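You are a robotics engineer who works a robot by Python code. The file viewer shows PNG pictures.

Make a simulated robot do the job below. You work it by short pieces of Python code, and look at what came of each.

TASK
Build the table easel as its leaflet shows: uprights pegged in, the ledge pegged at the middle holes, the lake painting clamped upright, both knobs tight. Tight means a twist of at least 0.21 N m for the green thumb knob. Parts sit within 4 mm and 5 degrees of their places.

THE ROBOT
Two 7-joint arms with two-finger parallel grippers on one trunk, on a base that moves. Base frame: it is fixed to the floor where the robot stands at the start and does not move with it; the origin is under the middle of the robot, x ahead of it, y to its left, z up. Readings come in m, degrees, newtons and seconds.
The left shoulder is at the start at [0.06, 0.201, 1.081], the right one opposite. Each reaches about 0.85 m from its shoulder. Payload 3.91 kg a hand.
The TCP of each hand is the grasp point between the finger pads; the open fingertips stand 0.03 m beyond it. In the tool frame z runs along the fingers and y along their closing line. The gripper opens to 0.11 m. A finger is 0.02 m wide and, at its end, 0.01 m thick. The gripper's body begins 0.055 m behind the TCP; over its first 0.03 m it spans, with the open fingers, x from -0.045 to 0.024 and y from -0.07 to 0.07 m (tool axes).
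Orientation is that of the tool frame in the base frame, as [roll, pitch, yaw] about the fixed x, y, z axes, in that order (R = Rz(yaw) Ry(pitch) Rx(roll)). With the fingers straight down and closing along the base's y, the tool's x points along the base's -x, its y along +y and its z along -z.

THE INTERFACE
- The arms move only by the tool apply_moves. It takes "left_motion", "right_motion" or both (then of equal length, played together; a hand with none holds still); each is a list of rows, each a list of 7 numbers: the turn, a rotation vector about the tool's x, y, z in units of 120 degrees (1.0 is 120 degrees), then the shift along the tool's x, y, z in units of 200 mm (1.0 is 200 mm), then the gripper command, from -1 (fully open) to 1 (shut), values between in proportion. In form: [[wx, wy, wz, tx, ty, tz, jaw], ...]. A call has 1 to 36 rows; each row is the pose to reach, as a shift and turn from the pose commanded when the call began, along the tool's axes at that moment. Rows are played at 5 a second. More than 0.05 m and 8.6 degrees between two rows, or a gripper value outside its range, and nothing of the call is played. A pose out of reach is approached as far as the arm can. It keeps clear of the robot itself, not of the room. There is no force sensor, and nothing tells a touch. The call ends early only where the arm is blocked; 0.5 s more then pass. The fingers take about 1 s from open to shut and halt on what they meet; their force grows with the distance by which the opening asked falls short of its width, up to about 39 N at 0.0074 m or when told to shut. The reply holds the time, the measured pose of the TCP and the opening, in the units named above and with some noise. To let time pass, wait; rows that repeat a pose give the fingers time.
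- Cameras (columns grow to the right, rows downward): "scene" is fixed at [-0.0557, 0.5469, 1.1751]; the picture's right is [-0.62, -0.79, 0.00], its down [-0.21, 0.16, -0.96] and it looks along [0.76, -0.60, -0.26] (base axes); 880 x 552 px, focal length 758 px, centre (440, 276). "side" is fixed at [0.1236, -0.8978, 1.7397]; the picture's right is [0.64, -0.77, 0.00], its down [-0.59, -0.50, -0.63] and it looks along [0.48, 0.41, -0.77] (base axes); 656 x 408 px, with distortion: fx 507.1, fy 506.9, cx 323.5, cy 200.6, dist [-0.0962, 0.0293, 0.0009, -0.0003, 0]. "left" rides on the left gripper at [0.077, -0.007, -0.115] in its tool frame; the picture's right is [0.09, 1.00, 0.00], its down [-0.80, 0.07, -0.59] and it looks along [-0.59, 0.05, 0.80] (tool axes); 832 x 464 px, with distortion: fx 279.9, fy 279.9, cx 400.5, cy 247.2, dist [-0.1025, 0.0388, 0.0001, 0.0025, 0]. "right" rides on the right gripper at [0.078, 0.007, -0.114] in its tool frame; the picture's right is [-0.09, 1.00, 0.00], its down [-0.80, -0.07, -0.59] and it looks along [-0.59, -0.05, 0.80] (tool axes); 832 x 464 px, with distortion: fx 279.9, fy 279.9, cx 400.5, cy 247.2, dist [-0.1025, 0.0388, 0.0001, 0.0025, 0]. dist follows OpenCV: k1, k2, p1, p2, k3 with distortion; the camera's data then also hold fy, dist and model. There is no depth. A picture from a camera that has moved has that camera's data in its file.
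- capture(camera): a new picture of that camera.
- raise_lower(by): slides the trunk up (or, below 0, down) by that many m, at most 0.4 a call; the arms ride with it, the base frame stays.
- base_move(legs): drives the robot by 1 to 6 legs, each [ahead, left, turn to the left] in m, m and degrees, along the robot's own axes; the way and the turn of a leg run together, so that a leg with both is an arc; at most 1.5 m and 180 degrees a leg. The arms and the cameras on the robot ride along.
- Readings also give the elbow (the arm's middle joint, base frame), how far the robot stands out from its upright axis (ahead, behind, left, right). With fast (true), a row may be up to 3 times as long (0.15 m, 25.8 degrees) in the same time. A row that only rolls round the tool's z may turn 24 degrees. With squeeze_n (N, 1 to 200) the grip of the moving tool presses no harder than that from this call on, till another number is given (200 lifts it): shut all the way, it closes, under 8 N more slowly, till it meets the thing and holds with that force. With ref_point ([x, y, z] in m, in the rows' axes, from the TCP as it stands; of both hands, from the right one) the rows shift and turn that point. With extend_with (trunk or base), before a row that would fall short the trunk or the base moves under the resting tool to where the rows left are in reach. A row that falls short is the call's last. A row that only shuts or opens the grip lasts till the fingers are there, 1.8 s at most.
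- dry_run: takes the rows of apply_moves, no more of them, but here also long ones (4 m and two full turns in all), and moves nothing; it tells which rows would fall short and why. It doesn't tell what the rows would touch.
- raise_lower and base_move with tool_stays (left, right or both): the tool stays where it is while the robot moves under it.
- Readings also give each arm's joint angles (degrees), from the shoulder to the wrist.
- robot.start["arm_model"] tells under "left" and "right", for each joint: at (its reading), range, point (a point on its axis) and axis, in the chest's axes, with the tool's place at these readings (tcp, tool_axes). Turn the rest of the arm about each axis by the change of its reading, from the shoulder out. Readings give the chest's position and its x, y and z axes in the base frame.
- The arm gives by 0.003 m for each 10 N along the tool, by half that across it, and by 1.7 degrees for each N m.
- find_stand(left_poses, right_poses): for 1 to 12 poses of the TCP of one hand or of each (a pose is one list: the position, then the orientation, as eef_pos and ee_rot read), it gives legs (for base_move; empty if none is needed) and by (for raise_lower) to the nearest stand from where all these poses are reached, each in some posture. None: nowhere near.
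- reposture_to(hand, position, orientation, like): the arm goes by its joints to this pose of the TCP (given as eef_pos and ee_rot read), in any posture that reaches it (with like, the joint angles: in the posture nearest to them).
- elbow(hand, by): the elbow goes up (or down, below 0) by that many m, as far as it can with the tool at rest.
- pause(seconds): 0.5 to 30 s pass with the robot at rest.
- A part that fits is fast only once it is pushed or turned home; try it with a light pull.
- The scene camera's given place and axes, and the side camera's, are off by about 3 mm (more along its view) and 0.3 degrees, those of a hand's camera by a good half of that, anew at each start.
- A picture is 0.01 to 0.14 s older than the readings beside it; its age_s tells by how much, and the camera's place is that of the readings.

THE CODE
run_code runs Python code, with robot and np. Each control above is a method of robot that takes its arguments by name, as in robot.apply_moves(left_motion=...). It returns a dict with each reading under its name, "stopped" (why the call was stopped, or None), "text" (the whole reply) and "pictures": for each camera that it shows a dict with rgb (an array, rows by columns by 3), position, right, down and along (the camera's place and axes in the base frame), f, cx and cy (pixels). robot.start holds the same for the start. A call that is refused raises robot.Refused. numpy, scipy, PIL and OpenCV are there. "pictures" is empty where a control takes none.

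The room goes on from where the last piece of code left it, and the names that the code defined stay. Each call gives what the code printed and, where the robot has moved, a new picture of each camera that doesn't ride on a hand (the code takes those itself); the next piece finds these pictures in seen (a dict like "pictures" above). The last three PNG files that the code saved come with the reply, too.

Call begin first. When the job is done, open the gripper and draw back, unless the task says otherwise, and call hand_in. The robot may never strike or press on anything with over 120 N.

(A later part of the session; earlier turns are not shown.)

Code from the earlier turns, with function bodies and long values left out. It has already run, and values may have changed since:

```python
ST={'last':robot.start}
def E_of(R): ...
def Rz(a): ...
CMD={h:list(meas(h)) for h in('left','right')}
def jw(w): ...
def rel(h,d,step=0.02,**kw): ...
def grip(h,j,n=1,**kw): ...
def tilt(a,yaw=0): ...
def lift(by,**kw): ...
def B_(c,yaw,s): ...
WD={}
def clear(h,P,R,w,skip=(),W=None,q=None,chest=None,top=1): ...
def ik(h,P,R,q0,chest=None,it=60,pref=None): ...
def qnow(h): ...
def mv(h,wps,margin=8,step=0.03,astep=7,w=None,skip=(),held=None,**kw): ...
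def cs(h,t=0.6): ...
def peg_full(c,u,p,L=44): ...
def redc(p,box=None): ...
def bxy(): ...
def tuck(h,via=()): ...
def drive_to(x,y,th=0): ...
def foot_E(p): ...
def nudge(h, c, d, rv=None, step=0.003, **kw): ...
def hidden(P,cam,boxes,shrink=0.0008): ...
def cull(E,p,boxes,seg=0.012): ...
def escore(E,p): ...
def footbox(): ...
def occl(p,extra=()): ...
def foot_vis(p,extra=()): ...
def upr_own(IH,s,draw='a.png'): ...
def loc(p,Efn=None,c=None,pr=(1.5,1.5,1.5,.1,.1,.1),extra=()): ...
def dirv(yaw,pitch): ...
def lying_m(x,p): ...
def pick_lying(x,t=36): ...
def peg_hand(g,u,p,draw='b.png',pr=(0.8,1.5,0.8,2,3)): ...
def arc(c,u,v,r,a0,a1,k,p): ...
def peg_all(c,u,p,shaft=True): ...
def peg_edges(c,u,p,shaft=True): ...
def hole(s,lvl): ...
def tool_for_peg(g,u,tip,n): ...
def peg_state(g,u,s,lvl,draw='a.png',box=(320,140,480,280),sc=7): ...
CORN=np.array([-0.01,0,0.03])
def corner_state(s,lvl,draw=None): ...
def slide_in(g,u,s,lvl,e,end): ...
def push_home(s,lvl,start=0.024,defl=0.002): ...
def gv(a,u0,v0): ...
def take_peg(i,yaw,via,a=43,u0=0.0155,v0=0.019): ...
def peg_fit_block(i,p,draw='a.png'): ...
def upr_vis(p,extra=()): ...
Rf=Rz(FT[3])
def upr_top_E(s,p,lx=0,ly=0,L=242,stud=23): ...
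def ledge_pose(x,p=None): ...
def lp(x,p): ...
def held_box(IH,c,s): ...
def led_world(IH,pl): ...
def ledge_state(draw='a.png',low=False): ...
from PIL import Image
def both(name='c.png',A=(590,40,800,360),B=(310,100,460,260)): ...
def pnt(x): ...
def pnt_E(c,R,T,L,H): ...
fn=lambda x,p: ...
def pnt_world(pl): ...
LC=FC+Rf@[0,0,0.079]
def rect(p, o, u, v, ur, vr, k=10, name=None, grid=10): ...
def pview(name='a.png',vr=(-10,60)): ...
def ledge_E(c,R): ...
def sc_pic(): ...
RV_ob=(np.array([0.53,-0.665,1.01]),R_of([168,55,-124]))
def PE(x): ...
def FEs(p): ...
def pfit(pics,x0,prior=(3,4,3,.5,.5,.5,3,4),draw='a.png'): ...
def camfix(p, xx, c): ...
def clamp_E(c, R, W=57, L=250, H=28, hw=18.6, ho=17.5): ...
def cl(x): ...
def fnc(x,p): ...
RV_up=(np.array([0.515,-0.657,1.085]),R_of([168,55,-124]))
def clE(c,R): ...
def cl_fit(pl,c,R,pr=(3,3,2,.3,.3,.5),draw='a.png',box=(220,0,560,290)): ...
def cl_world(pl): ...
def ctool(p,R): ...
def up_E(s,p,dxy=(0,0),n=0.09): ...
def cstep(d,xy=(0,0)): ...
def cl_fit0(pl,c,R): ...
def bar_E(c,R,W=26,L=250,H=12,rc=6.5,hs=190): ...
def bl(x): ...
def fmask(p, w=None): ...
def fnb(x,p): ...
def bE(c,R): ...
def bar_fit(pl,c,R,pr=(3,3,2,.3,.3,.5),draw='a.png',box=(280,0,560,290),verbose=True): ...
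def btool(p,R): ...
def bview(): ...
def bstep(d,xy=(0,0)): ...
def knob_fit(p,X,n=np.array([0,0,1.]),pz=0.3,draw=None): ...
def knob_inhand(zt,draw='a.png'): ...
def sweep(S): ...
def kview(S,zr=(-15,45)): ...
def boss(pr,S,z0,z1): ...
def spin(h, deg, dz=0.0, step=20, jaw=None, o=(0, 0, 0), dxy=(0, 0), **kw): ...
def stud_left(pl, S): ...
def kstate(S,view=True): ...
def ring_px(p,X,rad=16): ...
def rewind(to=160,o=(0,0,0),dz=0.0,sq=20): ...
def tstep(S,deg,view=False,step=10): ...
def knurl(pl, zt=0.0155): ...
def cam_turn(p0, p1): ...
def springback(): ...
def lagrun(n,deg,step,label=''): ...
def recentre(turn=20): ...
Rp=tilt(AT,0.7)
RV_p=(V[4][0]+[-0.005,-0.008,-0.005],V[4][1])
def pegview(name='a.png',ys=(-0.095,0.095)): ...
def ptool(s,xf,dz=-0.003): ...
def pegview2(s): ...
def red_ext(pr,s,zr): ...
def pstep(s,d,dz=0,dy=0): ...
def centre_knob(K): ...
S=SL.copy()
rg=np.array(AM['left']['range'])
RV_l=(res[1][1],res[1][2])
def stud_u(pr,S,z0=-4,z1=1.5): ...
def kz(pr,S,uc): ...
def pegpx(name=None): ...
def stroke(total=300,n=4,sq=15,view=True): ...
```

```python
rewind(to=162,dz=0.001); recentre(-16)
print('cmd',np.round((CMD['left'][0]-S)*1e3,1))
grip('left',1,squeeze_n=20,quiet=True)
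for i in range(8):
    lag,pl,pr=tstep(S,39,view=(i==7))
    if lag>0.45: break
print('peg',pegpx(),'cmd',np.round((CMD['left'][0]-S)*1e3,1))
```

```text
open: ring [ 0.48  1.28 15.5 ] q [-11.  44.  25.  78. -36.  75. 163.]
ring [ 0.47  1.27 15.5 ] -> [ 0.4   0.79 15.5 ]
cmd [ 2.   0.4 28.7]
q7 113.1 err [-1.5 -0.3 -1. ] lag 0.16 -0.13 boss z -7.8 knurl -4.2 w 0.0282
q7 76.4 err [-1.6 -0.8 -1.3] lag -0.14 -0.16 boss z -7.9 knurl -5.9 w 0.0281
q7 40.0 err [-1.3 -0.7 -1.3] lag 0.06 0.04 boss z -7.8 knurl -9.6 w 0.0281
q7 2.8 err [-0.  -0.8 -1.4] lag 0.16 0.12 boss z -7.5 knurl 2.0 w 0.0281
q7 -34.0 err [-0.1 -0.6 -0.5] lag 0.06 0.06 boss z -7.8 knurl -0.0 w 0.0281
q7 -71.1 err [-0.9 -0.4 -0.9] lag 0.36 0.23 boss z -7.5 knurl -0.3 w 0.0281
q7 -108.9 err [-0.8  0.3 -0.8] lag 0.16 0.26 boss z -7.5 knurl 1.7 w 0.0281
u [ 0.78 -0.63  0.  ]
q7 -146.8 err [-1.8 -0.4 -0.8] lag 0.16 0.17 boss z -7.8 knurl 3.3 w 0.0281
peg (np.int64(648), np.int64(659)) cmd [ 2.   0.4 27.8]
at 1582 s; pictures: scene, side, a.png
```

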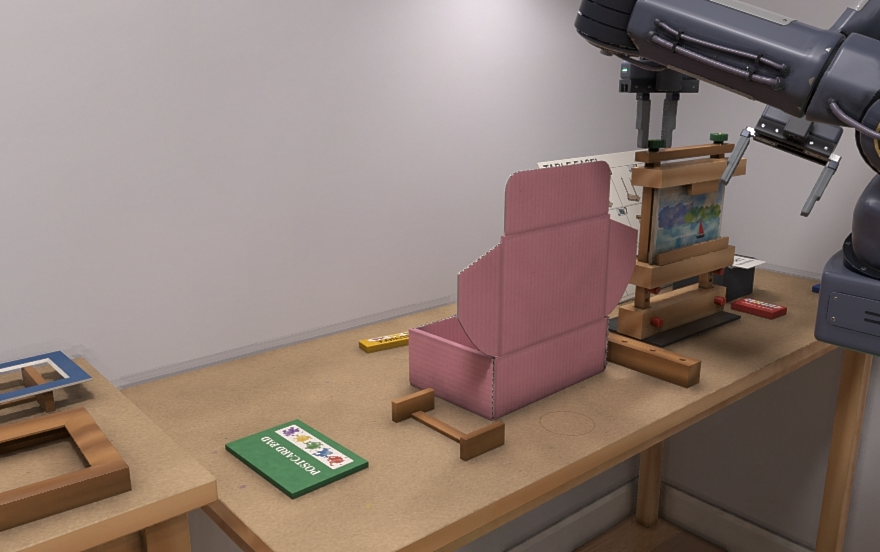

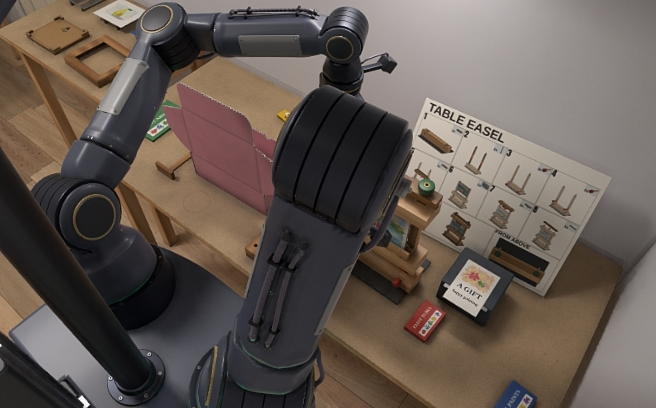

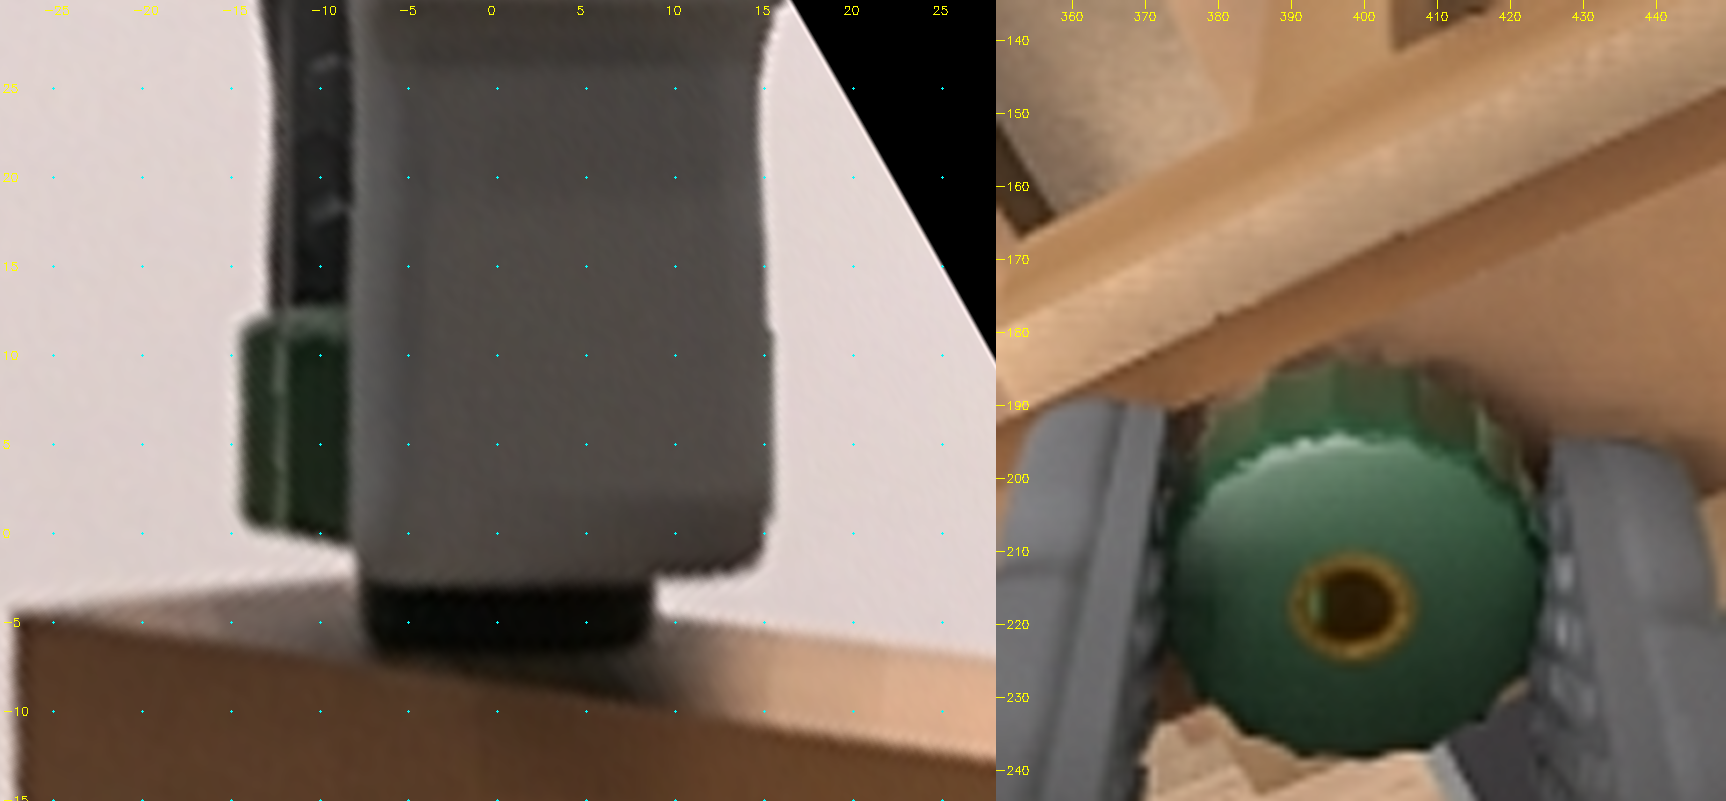

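```python
def knobpx(p=None):
    p=p or sc_pic();im=p['rgb'].astype(float);out=[]
    for (x0,x1,y0,y1) in ((640,672,136,150),(705,737,130,143)):
        a=im[y0:y1,x0:x1];g=np.clip((a[...,1]-(a[...,0]+a[...,2])/2)/(a.sum(2)+20)-0.03,0,0.08)
        out.append(round(float((g.sum(0)*np.arange(x0,x1)).sum()/max(g.sum(),1e-6)),2))
    return out
print(knobpx())
rewind(to=162)
print(knobpx(),pegpx('b.png'))
pr=cs('right');Image.fromarray(pr['rgb']).save('a.png')
```

```text
[655.38, 718.46]
open: ring [-0.66  2.12 15.5 ] q [-10.  44.  26.  79. -36.  75. 163.]
[654.59, 718.78] (np.int64(648), np.int64(659))
at 1588 s; pictures: scene, side, b.png, a.png
```

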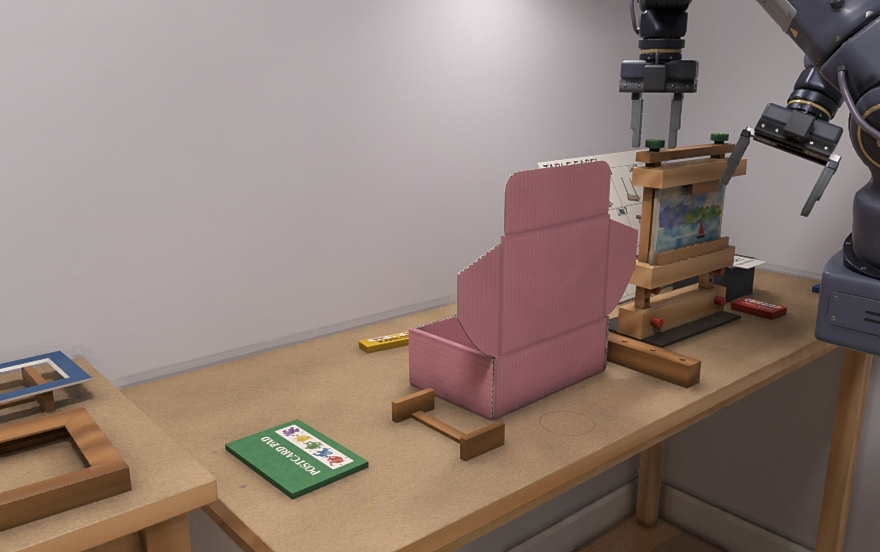

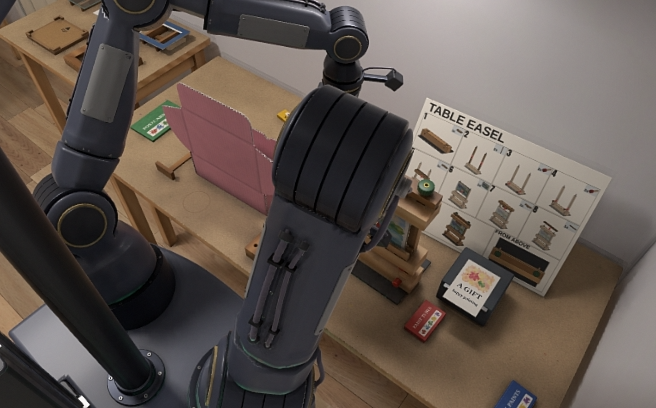

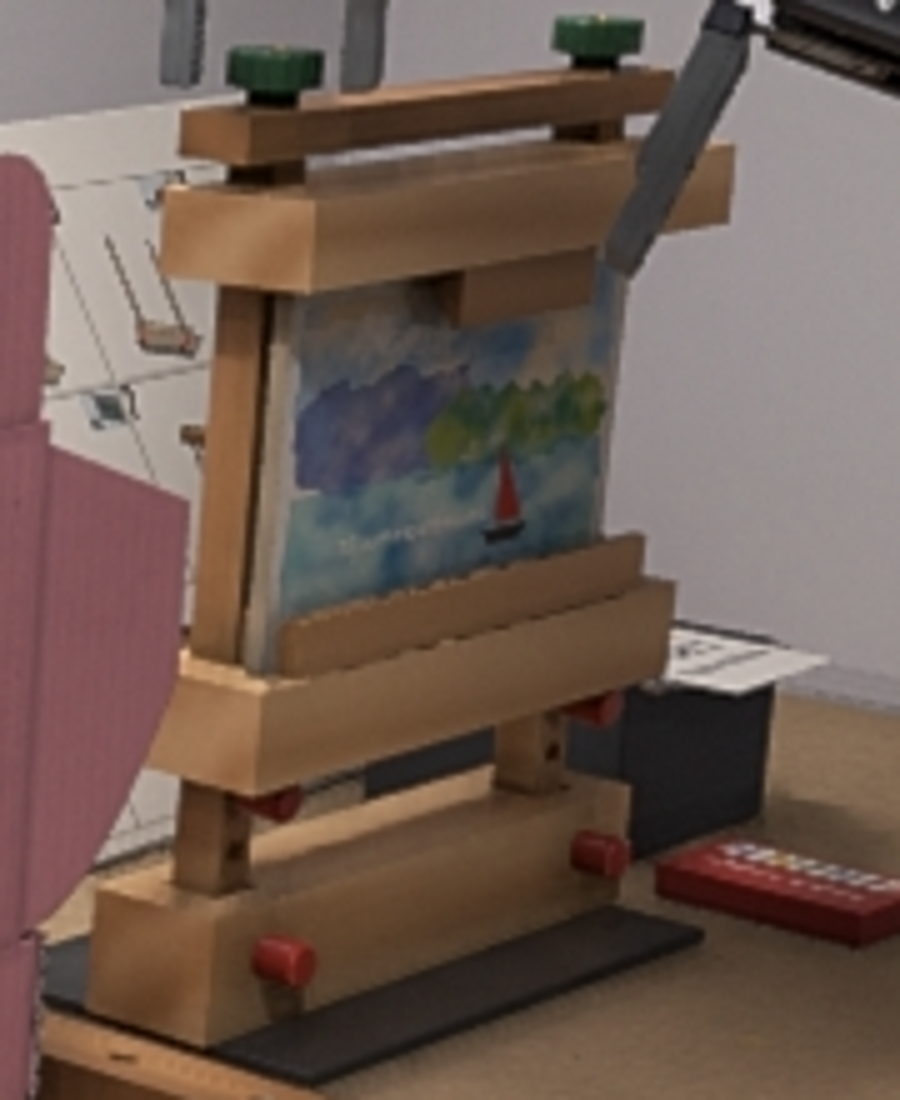

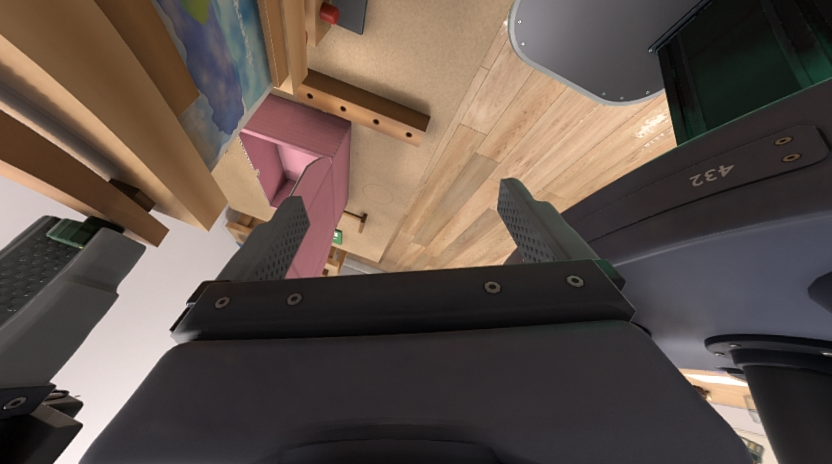

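```python
recentre(-16)
print('cmd',np.round((CMD['left'][0]-S)*1e3,1))
grip('left',1,squeeze_n=200,quiet=True)
for i in range(7):
    lag,pl,pr=tstep(S,20,view=False)
    if lag>0.6: break
print('peg',pegpx(),knobpx(),'cmd',np.round((CMD['left'][0]-S)*1e3,1))
```

```text
ring [-0.67  2.09 15.5 ] -> [ 0.24  1.21 15.5 ]
cmd [ 0.6  0.2 27.8]
q7 130.6 err [-0.2  0.1 -0.6] lag 0.18 0.24 boss z -8.0 knurl 1.6 w 0.028
q7 111.7 err [-0.8 -0.1 -1. ] lag 0.28 0.26 boss z -8.1 knurl -1.2 w 0.028
q7 93.3 err [-1.8 -0.5  1.1] lag 0.18 0.23 boss z -8.1 knurl -2.8 w 0.028
q7 75.6 err [-1.3 -1.3  0.5] lag 0.79 0.80 boss z -7.9 knurl 8.2 w 0.0283
peg (np.int64(650), np.int64(659)) [660.59, 719.22] cmd [ 0.6  0.2 27.6]
at 1599 s; pictures: scene, side
```

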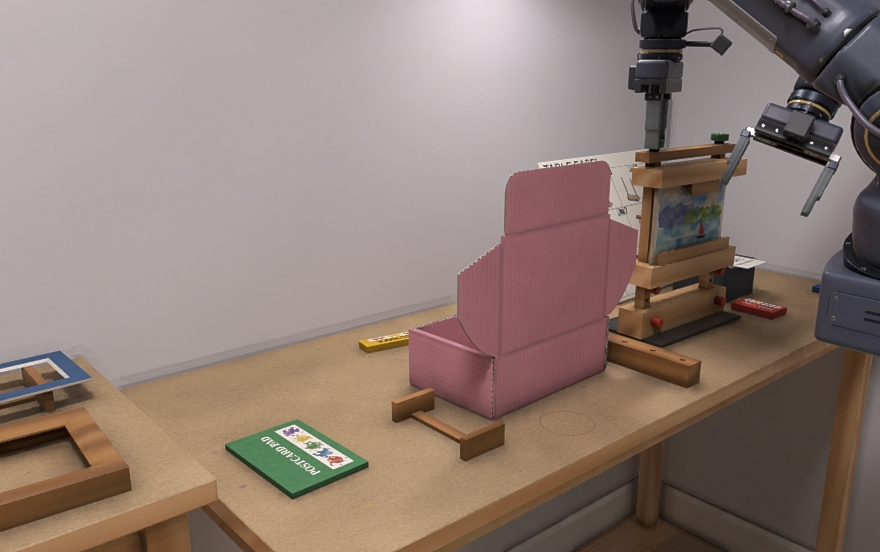

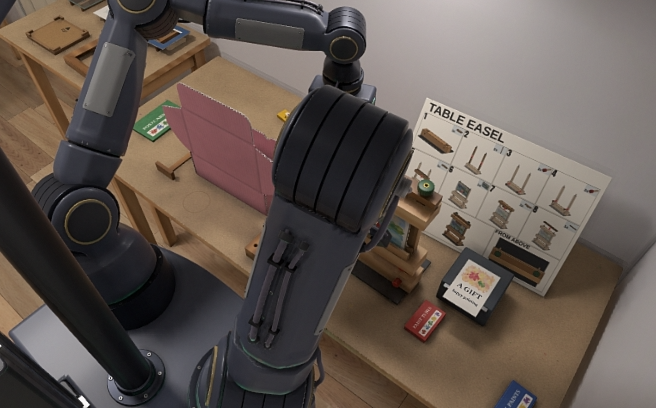

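```python
o=lagrun(4,3,1.5,'full')
print(ST['last']['left_grip_width'])
pl,pr=kview(S,(-15,30))
```

```text
full lag [0.88 0.56 0.52 0.4 ] mean 0.59 knurl [ 6.   2.2 -1.7 -4.5] q7 63.6
0.0278
u [ 0.78 -0.63  0.  ]
at 1605 s; pictures: scene, side, a.png
```

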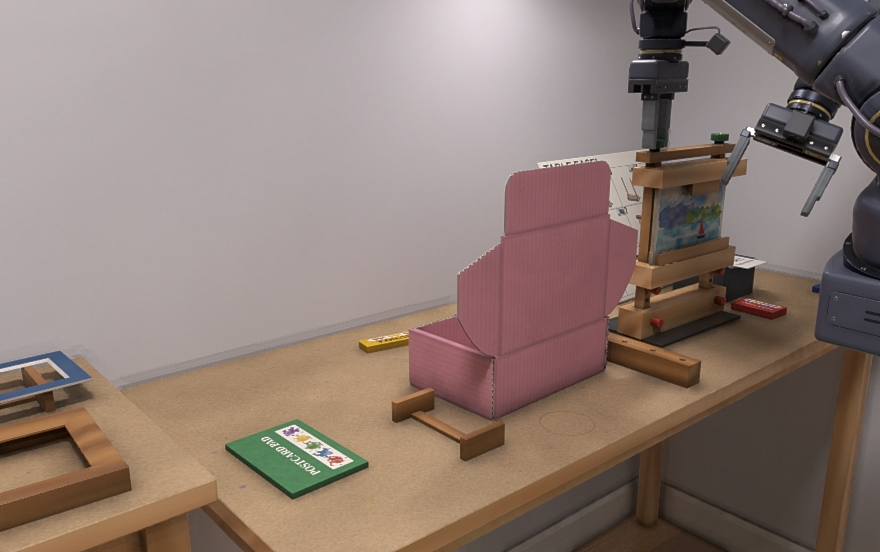

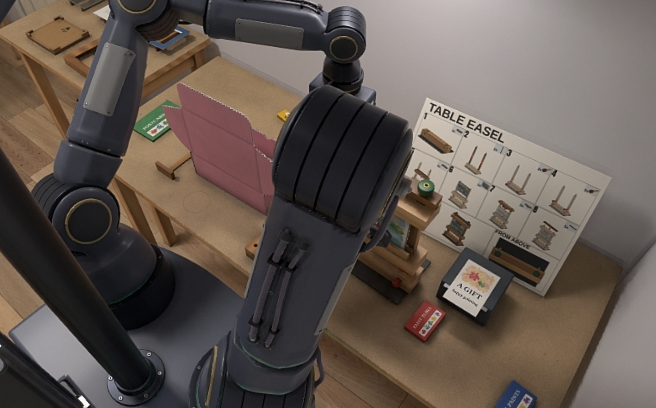

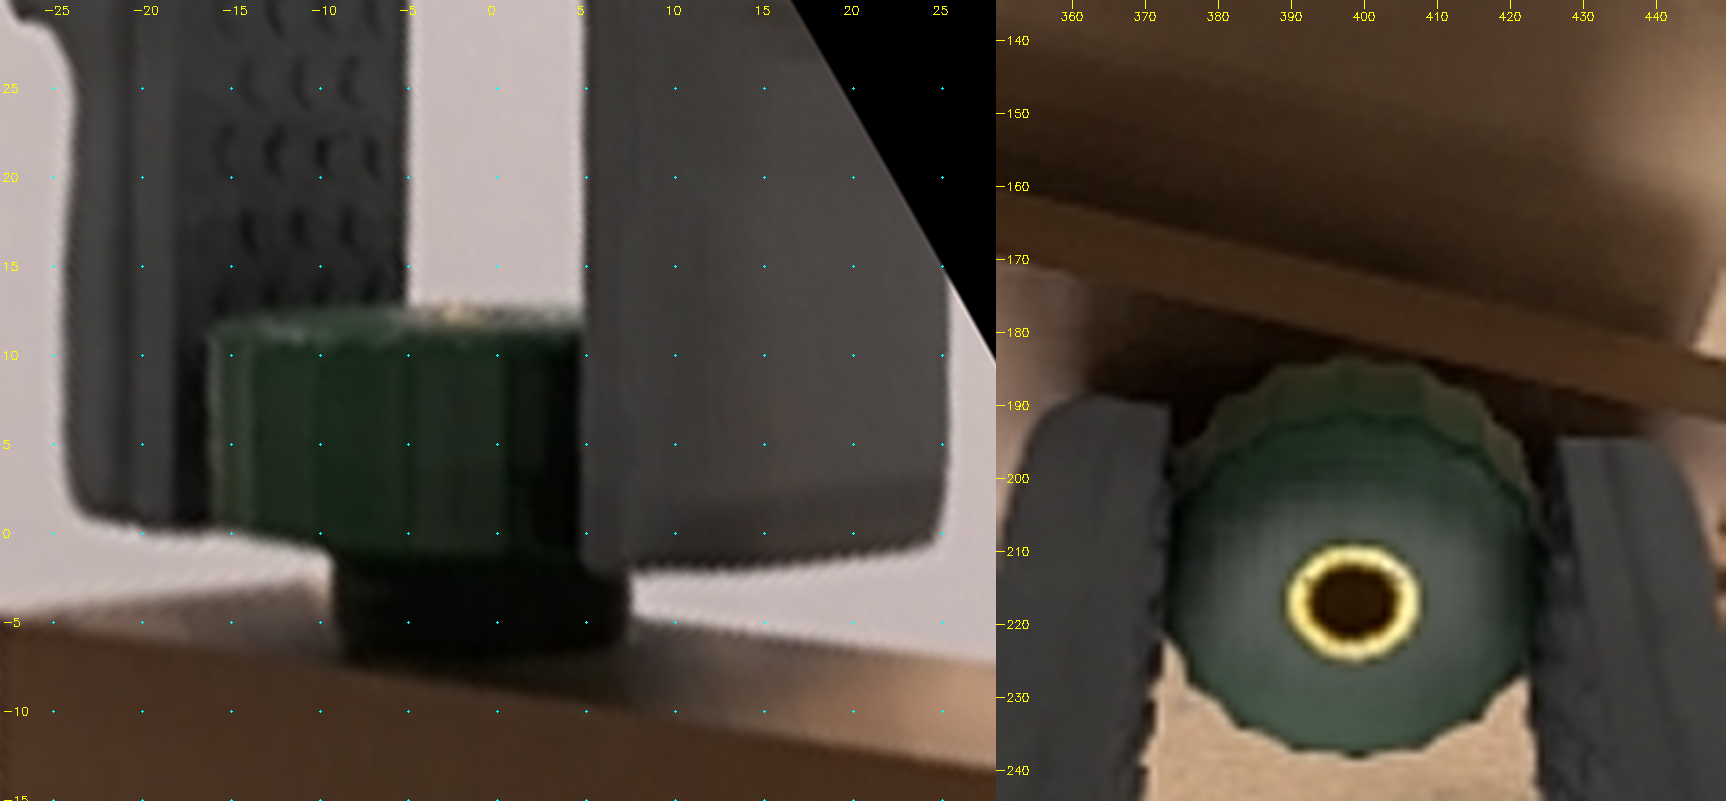

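```python
grip('left',jw(0.044),quiet=True)
o=lagrun(5,3,1.5,'open')
rel('left',[0,0,0.045])
pl=cs('left');Image.fromarray(pl['rgb']).save('a.png')
print(knobpx(),pegpx('b.png'))
WD['knobL']=B_(S+[0,0,0.001],0,(0.03,0.03,0.02));print(WD['knobR'],WD['knobL'])
```

```text
open lag [-0.13 -0.12 -0.13 -0.01 -0.08] mean -0.09 knurl [-8.4  9.1  4.3  3.2  0.3] q7 48.9
left pos [ 0.6823 -0.4742  1.1297] rot [-179.9, -0.2, 174.6] w 0.0446 q [-0.8, 48.3, 49.4, 74.6, -48.9, 88.9, 47.3] | err mm [-1.7 -1.6 -1.4] deg [-0.08  0.21 -0.01]
[654.74, 718.8] (np.int64(650), np.int64(660))
(array([ 0.6856, -0.6627,  1.0595]), array([[1., 0., 0.],
       [0., 1., 0.],
       [0., 0., 1.]]), array([0.032, 0.032, 0.022])) (array([ 0.6833, -0.4727,  1.0595]), array([[1., 0., 0.],
       [0., 1., 0.],
       [0., 0., 1.]]), array([0.03, 0.03, 0.02]))
at 1614 s; pictures: scene, side, a.png, b.png
```

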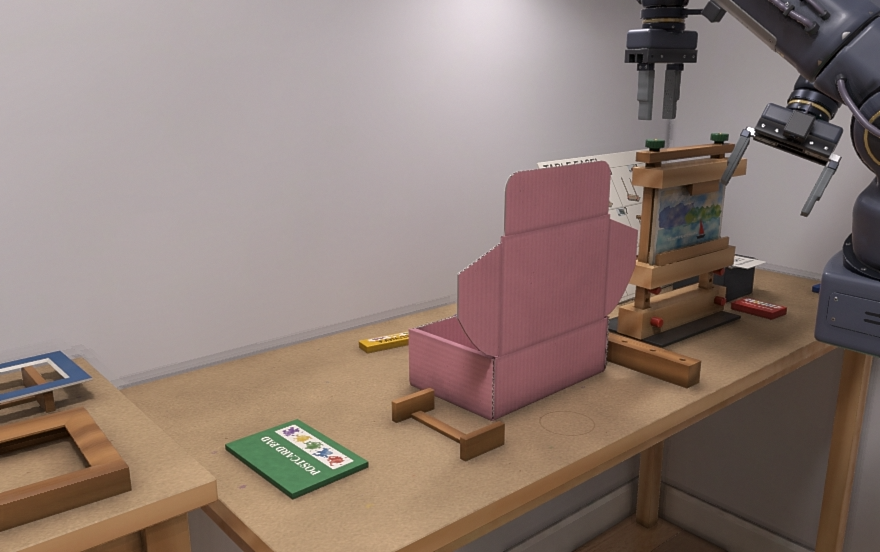

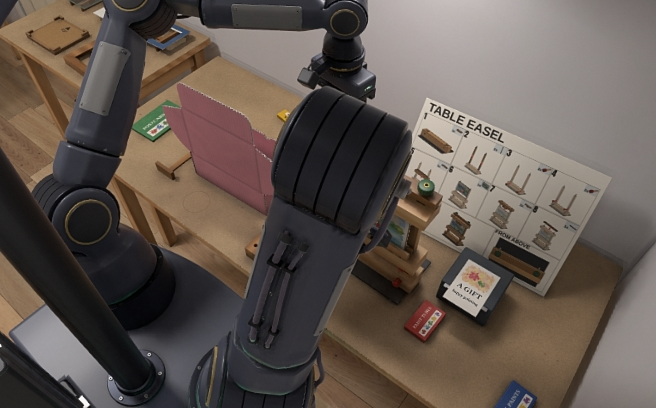

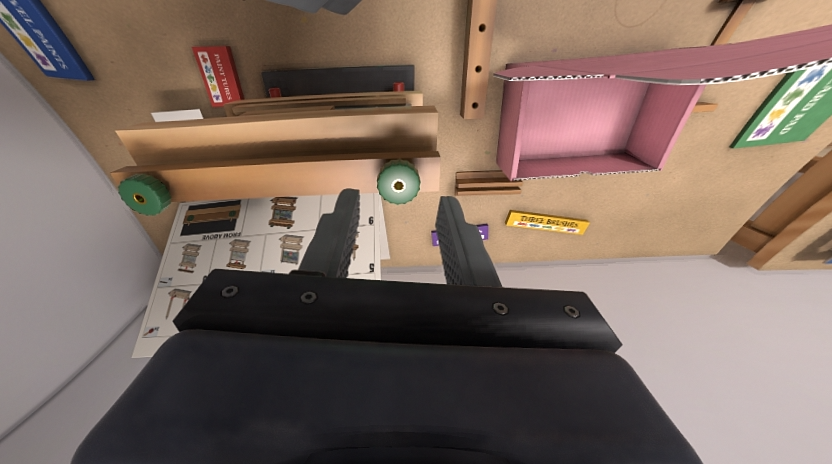

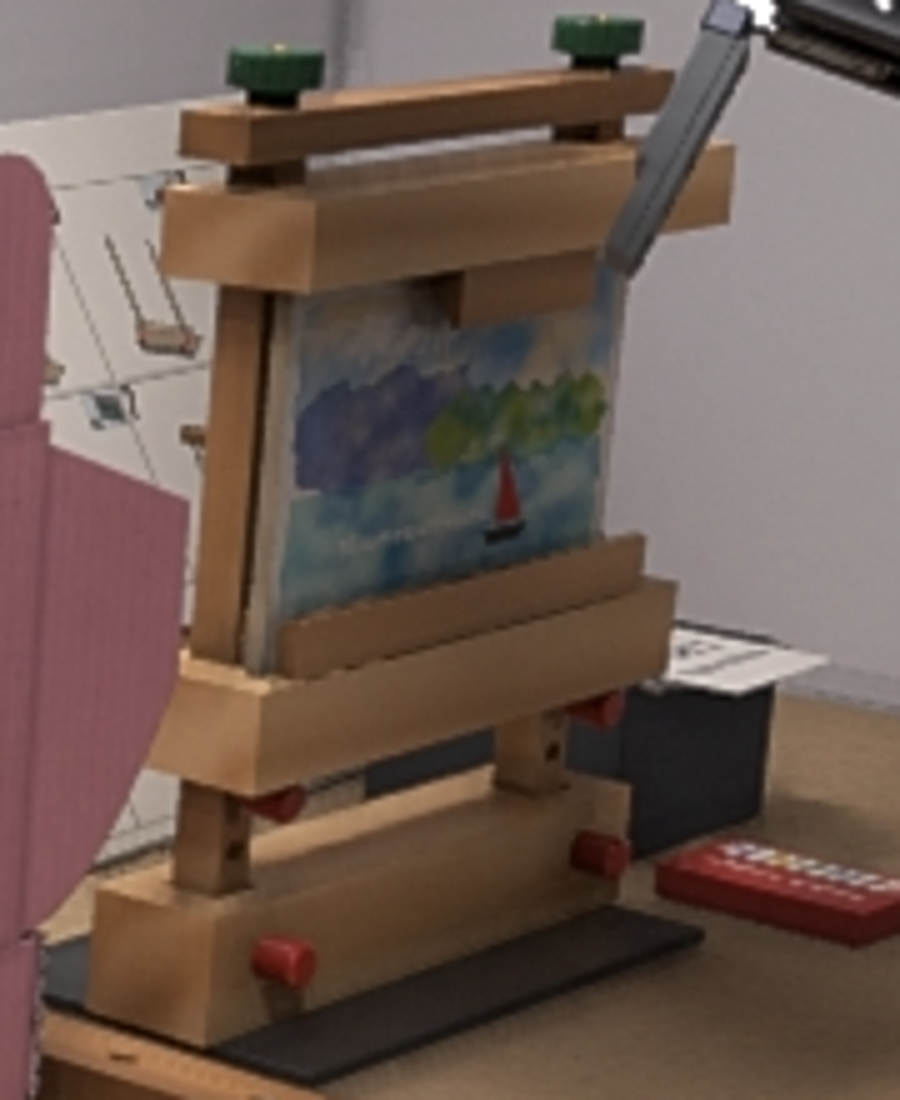

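```python
mv('left',[(S+[-0.02,0.02,0.10],tilt(0,0)),((0.52,-0.33,1.18),tilt(0,0))]);tuck('left')
P,R=RV_l
mv('right',[(P+[-0.04,-0.02,0.01],R),((0.48,-0.66,1.10),R)],margin=20);tuck('right')
lift(-0.05)
print(RV_ob,RV_up,RV_p)
for k in ('paint','ledge','clamp','uL','lid','flap0','flap1','flap2','flap3','flap4','flap5','pink','pegblock'): print(k,WD[k][0],WD[k][2])
```

```text
check left [(40.7, 'knobL'), (53.1, 'uL'), (59.7, 'topbar'), (98.6, 'rightH5')] ikerr 0.0002 lim 25 q [ 37.   4.  62. 109. -22.  79.  32.]
left pos [ 0.5183 -0.3303  1.1803] rot [-179.9, -0.1, 179.9] w 0.0446 q [37.2, 4.0, 62.7, 108.7, -21.8, 79.4, 31.4] | err mm [-1.7 -0.3  0.3] deg [-0.1  0.1 -0.1]
check left [(128.1, 'lid'), (170.4, 'rightH5'), (184.4, 'rightH4'), (187.4, 'flap5')] ikerr 0.0 lim 28 q [ 48. -18.  33. 124. -10.  67. -12.]
left pos [ 0.4444 -0.2015  1.1313] rot [-179.9, -0.2, 179.9] w 0.0446 q [48.1, -18.8, 32.5, 123.7, -10.0, 67.0, -13.2] | err mm [-3.6 -2.1  1.3] deg [-0.1  0.2 -0.1]
check right [(71.4, 'clamp'), (90.8, 'paint'), (95.6, 'topbar'), (127.1, 'knobR')] ikerr 0.0 lim 13 q [ -41.   -8.  -41.  131.    8.   49. -122.]
right pos [ 0.4823 -0.6591  1.0987] rot [-159.7, 25.4, -60.1] w 0.1102 q [-38.8, -7.3, -38.6, 131.1, 9.2, 48.8, -121.8] | err mm [ 2.3  0.9 -1.3] deg [-0.08  0.28  0.  ]
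check right [(120.4, 'clamp'), (125.0, 'knobR'), (132.8, 'topbar'), (197.1, 'wallr/arm')] ikerr 0.0002 lim 20 q [ -3. -15.  -7. 123. -23.  71.   4.]
right pos [ 0.4485 -0.7995  1.1315] rot [179.8, -0.2, 180.0] w 0.1102 q [-3.8, -14.5, -7.7, 123.0, -23.1, 71.7, 3.8] | err mm [ 0.5 -0.1  1.5] deg [ 0.2  0.2 -0. ]
None [0.1783, -0.5004, 1.0816] [-0.524, 0.066]
(array([ 0.53 , -0.665,  1.01 ]), array([[-0.3207, -0.9062,  0.2757],
       [-0.4755,  0.4058,  0.7805],
       [-0.8192,  0.1193, -0.561 ]])) (array([ 0.515, -0.657,  1.085]), array([[-0.3207, -0.9062,  0.2757],
       [-0.4755,  0.4058,  0.7805],
       [-0.8192,  0.1193, -0.561 ]])) (array([ 0.7338, -0.8243,  0.9035]), array([[-0.0927, -0.7183,  0.6896],
       [-0.4776,  0.6398,  0.6022],
       [-0.8737, -0.2735, -0.4024]]))
paint [ 0.6676 -0.5679  0.935 ] [0.008 0.204 0.128]
ledge [ 0.6785 -0.5678  0.8635] [0.051 0.25  0.052]
clamp [ 0.6758 -0.5678  1.0125] [0.0563 0.25   0.028 ]
uL [ 0.6858 -0.4727  0.925 ] [0.018 0.018 0.265]
lid [ 0.612 -0.177  0.9  ] [0.008 0.235 0.315]
flap0 [ 0.6125 -0.178   0.8325] [0.008 0.286 0.015]
flap1 [ 0.6125 -0.178   0.85  ] [0.008 0.322 0.02 ]
flap2 [ 0.6125 -0.178   0.87  ] [0.008 0.346 0.02 ]
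flap3 [ 0.6125 -0.178   0.89  ] [0.008 0.362 0.02 ]
flap4 [ 0.6125 -0.178   0.9275] [0.008 0.372 0.055]
flap5 [ 0.6125 -0.178   0.9675] [0.008 0.33  0.025]
pink [ 0.688 -0.172  0.784] [0.155 0.25  0.084]
pegblock [ 0.6024 -0.3572  0.759 ] [0.19  0.032 0.034]
at 1626 s; pictures: scene, side
```

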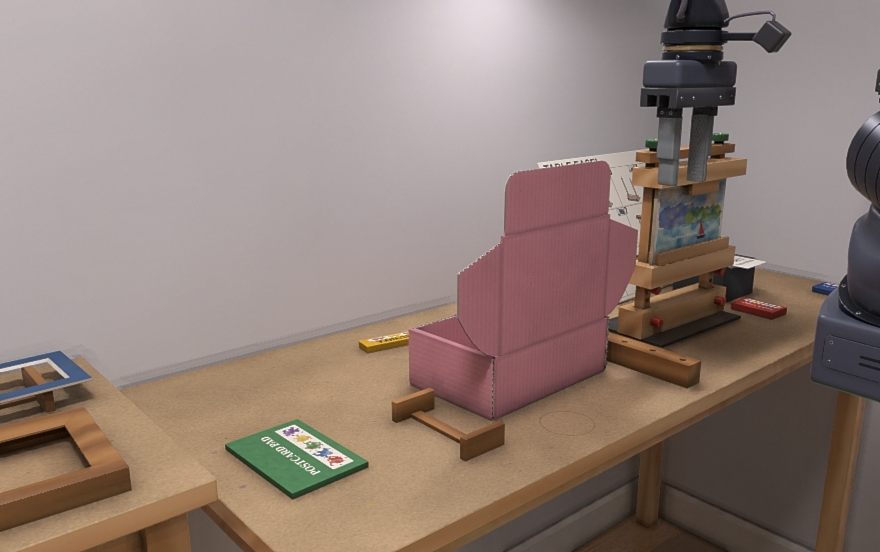

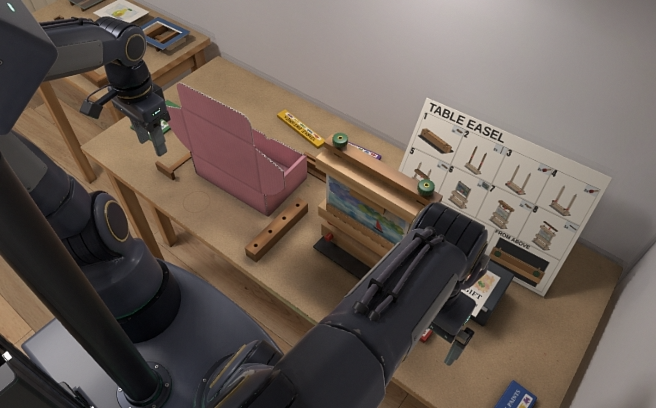

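```python
mv('right',[((0.47,-0.72,1.08),RV_ob[1]),RV_ob],margin=15)
pr=cs('right');Image.fromarray(pr['rgb']).save('b.png')
rect(pr,LC+Rf@[-0.0226,0,0],-Rf[:,1],[0,0,1],(-140,140),(-50,210),4.5,'a.png',grid=10)
print(CORN,E_of(Rp))
```

```text
check right [(48.5, 'clamp'), (64.2, 'paint'), (70.6, 'wallr/arm'), (101.8, 'knobR')] ikerr 0.0 lim 20 q [ -96.  -29. -107.  131.   16.   33.  -94.]
right pos [ 0.5313 -0.6658  1.0102] rot [168.5, 55.0, -123.8] w 0.1102 q [-94.1, -31.1, -104.1, 131.5, 12.1, 31.5, -90.3] | err mm [ 1.3 -0.8  0.2] deg [-0.16 -0.24 -0.21]
[-0.01  0.    0.03] [-180.    64.  -179.3]
at 1630 s; pictures: scene, side, b.png, a.png
```

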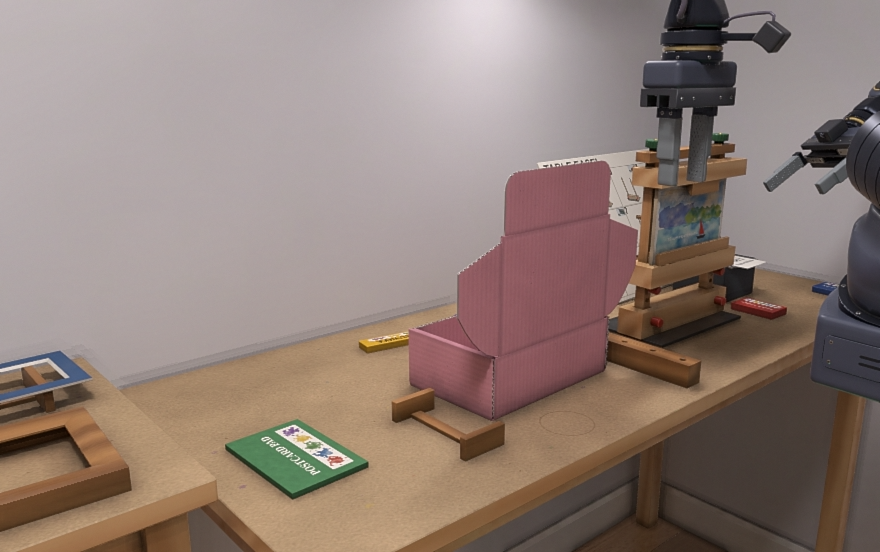

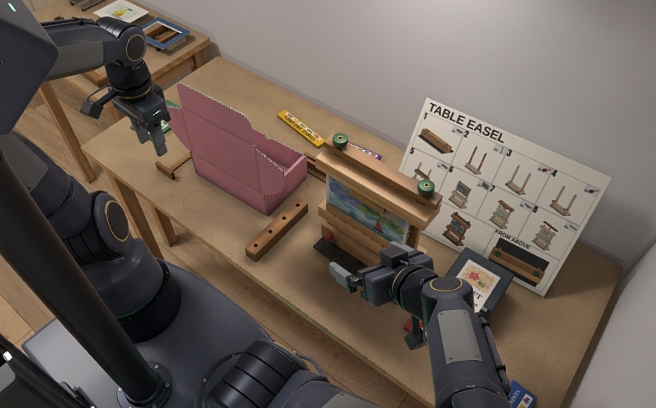

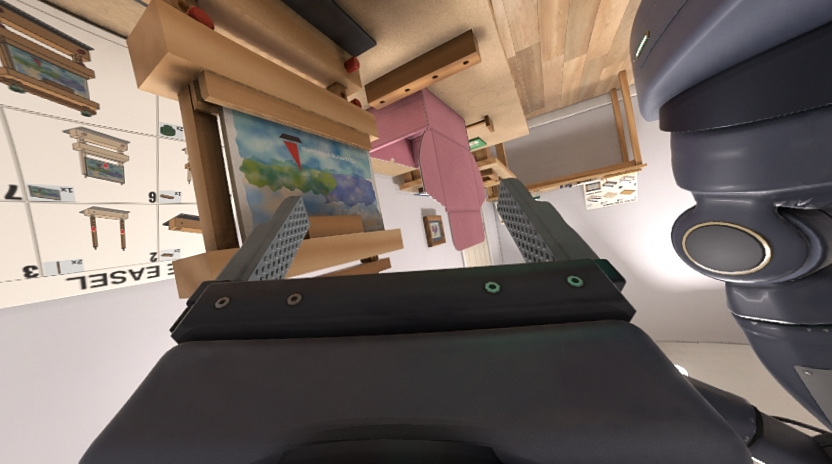

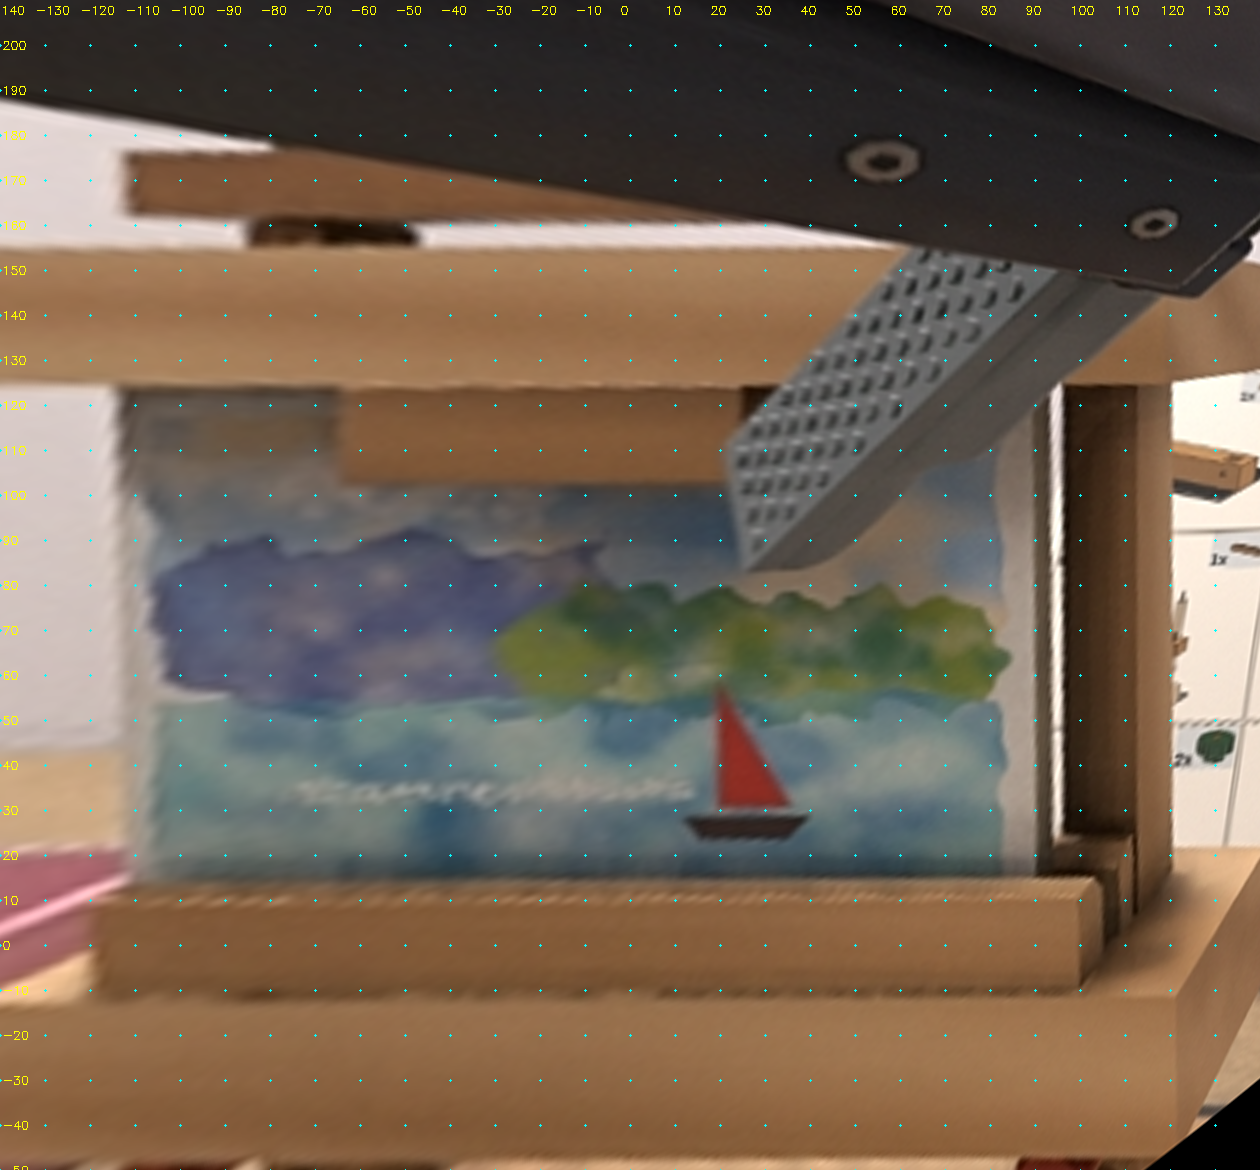

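```python
def edge_pose(a,yaw,y,xt=-0.013,z=0.045,roll=0):
    # the outer (-y) tip edge of the shut fingers at (xt,y), z over the ledge's top
    R=Rf@tilt(a,yaw)@Rz(roll);cs_=[np.array([sx*0.01,sy*0.01,0.03]) for sx in(-1,1) for sy in(-1,1)]
    W_=np.array([Rf.T@R@c for c in cs_]);P=LC+Rf@np.array([xt-W_[:,0].max(),y-W_[:,1].min(),z-W_[np.argmax(W_[:,0]),2]]);return P,R
for a in (45,55,64,75,85):
  for yaw in (-15,0,10):
    out=[]
    for y in (0.125,0.101):
        P,R=edge_pose(a,yaw,y);q,e=ik('left',P,R,qnow('left'),it=80)
        out.append((clear('left',P,R,0.0,('paint',),WD,q,top=3),round(e,4),round(np.minimum(q-rg[:,0],rg[:,1]-q).min())))
    print(a,yaw,out,np.round(q))
```

```text
45 -15 [([(6.2, 'flap5'), (10.0, 'flap4'), (13.4, 'ledge')], np.float64(0.0), 23), ([(8.1, 'uL'), (12.9, 'ledge'), (13.3, 'flap4')], np.float64(0.0), 25)] [  11.   49.   39.  127. -132.   52.  111.]
45 0 [([(12.9, 'ledge'), (19.6, 'clamp'), (21.4, 'uL')], np.float64(0.0), 26), ([(4.0, 'uL'), (12.9, 'ledge'), (19.6, 'clamp')], np.float64(0.0), 28)] [   4.   53.   40.  124. -123.   66.  120.]
45 10 [([(9.8, 'clamp'), (12.9, 'ledge'), (23.8, 'uL')], np.float64(0.0), 29), ([(4.0, 'uL'), (9.8, 'clamp'), (12.9, 'ledge')], np.float64(0.0), 32)] [  -0.   56.   40.  120. -116.   74.  126.]
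55 -15 [([(6.2, 'flap5'), (8.3, 'flap4'), (11.0, 'ledge')], np.float64(0.0), 12), ([(8.1, 'uL'), (10.6, 'ledge'), (11.9, 'flap4')], np.float64(0.0001), 14)] [  18.   58.   43.  132. -150.   66.  116.]
55 0 [([(10.6, 'ledge'), (21.4, 'uL'), (23.3, 'flap4')], np.float64(0.0), 10), ([(4.0, 'uL'), (10.6, 'ledge'), (33.3, 'flap4')], np.float64(0.0), 9)] [100. -75. 123. 127.   4. -26.  53.]
55 10 [([(10.6, 'ledge'), (23.3, 'uL'), (25.4, 'clamp')], np.float64(0.0), 3), ([(4.0, 'uL'), (10.6, 'ledge'), (25.4, 'clamp')], np.float64(0.0), 2)] [ 93. -82. 119. 123.   3. -13.  67.]
64 -15 [([(6.2, 'flap5'), (7.5, 'flap4'), (9.3, 'ledge')], np.float64(0.0002), 7), ([(8.1, 'uL'), (9.0, 'ledge'), (11.5, 'flap4')], np.float64(0.0), 13)] [116. -71. 132. 133.   4. -58.  32.]
64 0 [([(9.0, 'ledge'), (21.4, 'uL'), (24.7, 'flap4')], np.float64(0.0001), 2), ([(4.0, 'uL'), (9.0, 'ledge'), (34.3, 'flap4')], np.float64(0.0002), 1)] [ 99. -83. 125. 129.  20. -36.  47.]
64 10 [([(9.0, 'ledge'), (22.9, 'uL'), (38.5, 'clamp')], np.float64(0.0002), 1), ([(4.0, 'uL'), (9.0, 'ledge'), (38.5, 'clamp')], np.float64(0.0003), 1)] [ 95. -83. 127. 124.  44. -24.  31.]
75 -15 [([(7.8, 'ledge'), (10.9, 'flap4'), (11.7, 'flap5')], np.float64(0.0002), 1), ([(7.7, 'ledge'), (8.1, 'uL'), (13.8, 'flap4')], np.float64(0.0), 2)] [127. -74. 144. 133.  15. -78.  22.]
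75 0 [([(7.7, 'ledge'), (21.4, 'uL'), (30.3, 'flap4')], np.float64(0.0002), 1), ([(4.0, 'uL'), (7.7, 'ledge'), (38.6, 'flap4')], np.float64(0.0002), 1)] [107. -83. 138. 128.  40. -56.  29.]
75 10 [([(7.7, 'ledge'), (22.3, 'uL'), (45.2, 'flap4')], np.float64(0.0002), 1), ([(4.0, 'uL'), (7.7, 'ledge'), (55.4, 'clamp')], np.float64(0.0002), 1)] [103. -83. 139. 123.  60. -47.  17.]
85 -15 [([(7.1, 'ledge'), (15.6, 'flap4'), (18.9, 'flap3')], np.float64(0.0266), 1), ([(7.1, 'ledge'), (8.1, 'uL'), (17.8, 'flap4')], np.float64(0.0044), 1)] [128. -83. 146. 130.  22. -92.  24.]
85 0 [([(7.1, 'ledge'), (21.4, 'uL'), (35.3, 'flap4')], np.float64(0.0172), 1), ([(4.0, 'uL'), (7.1, 'ledge'), (42.6, 'flap4')], np.float64(0.0234), 1)] [116. -83. 146. 125.  47. -75.  22.]
85 10 [([(7.1, 'ledge'), (21.7, 'uL'), (50.3, 'flap4')], np.float64(0.025), 1), ([(4.0, 'uL'), (7.1, 'ledge'), (58.1, 'pL1')], np.float64(0.0299), 1)] [110. -83. 146. 120.  64. -66.  14.]
at 1630 s; pictures: none, as the robot has not moved
```

```python
grip('left',1,squeeze_n=30,quiet=True)
A_=48
P0,R0=edge_pose(A_,0,0.120,xt=-0.045,z=0.050)
mv('left',[((0.50,-0.40,1.12),tilt(20,0)),(P0+[-0.06,-0.01,0.06],R0),(P0,R0)],margin=12,astep=6)
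pl=cs('left');pr=cs('right');Image.fromarray(pl['rgb']).save('b.png')
a=rect(pl,LC+Rf@[-0.0226,0,0],-Rf[:,1],[0,0,1],(-150,-70),(-10,110),8,grid=5)
b=rect(pr,LC+Rf@[-0.0226,0,0],-Rf[:,1],[0,0,1],(-170,-90),(-10,110),8,grid=5)
Image.fromarray(np.hstack([a,b])).save('a.png')
```

```text
check left [(27.9, 'paint'), (29.6, 'ledge'), (39.3, 'uL'), (58.8, 'clamp')] ikerr 0.0 lim 13 q [102. -63. 125. 132.   3. -22.  43.]
left pos [ 0.6114 -0.4401  0.9308] rot [179.7, 48.3, -179.6] w 0.0007 q [-7.3, 45.7, 26.2, 132.8, -126.4, 62.5, 135.2] | err mm [-0.  -1.5 -3.3] deg [ 0.2  -0.3  -0.07]
at 1637 s; pictures: scene, side, b.png, a.png
```

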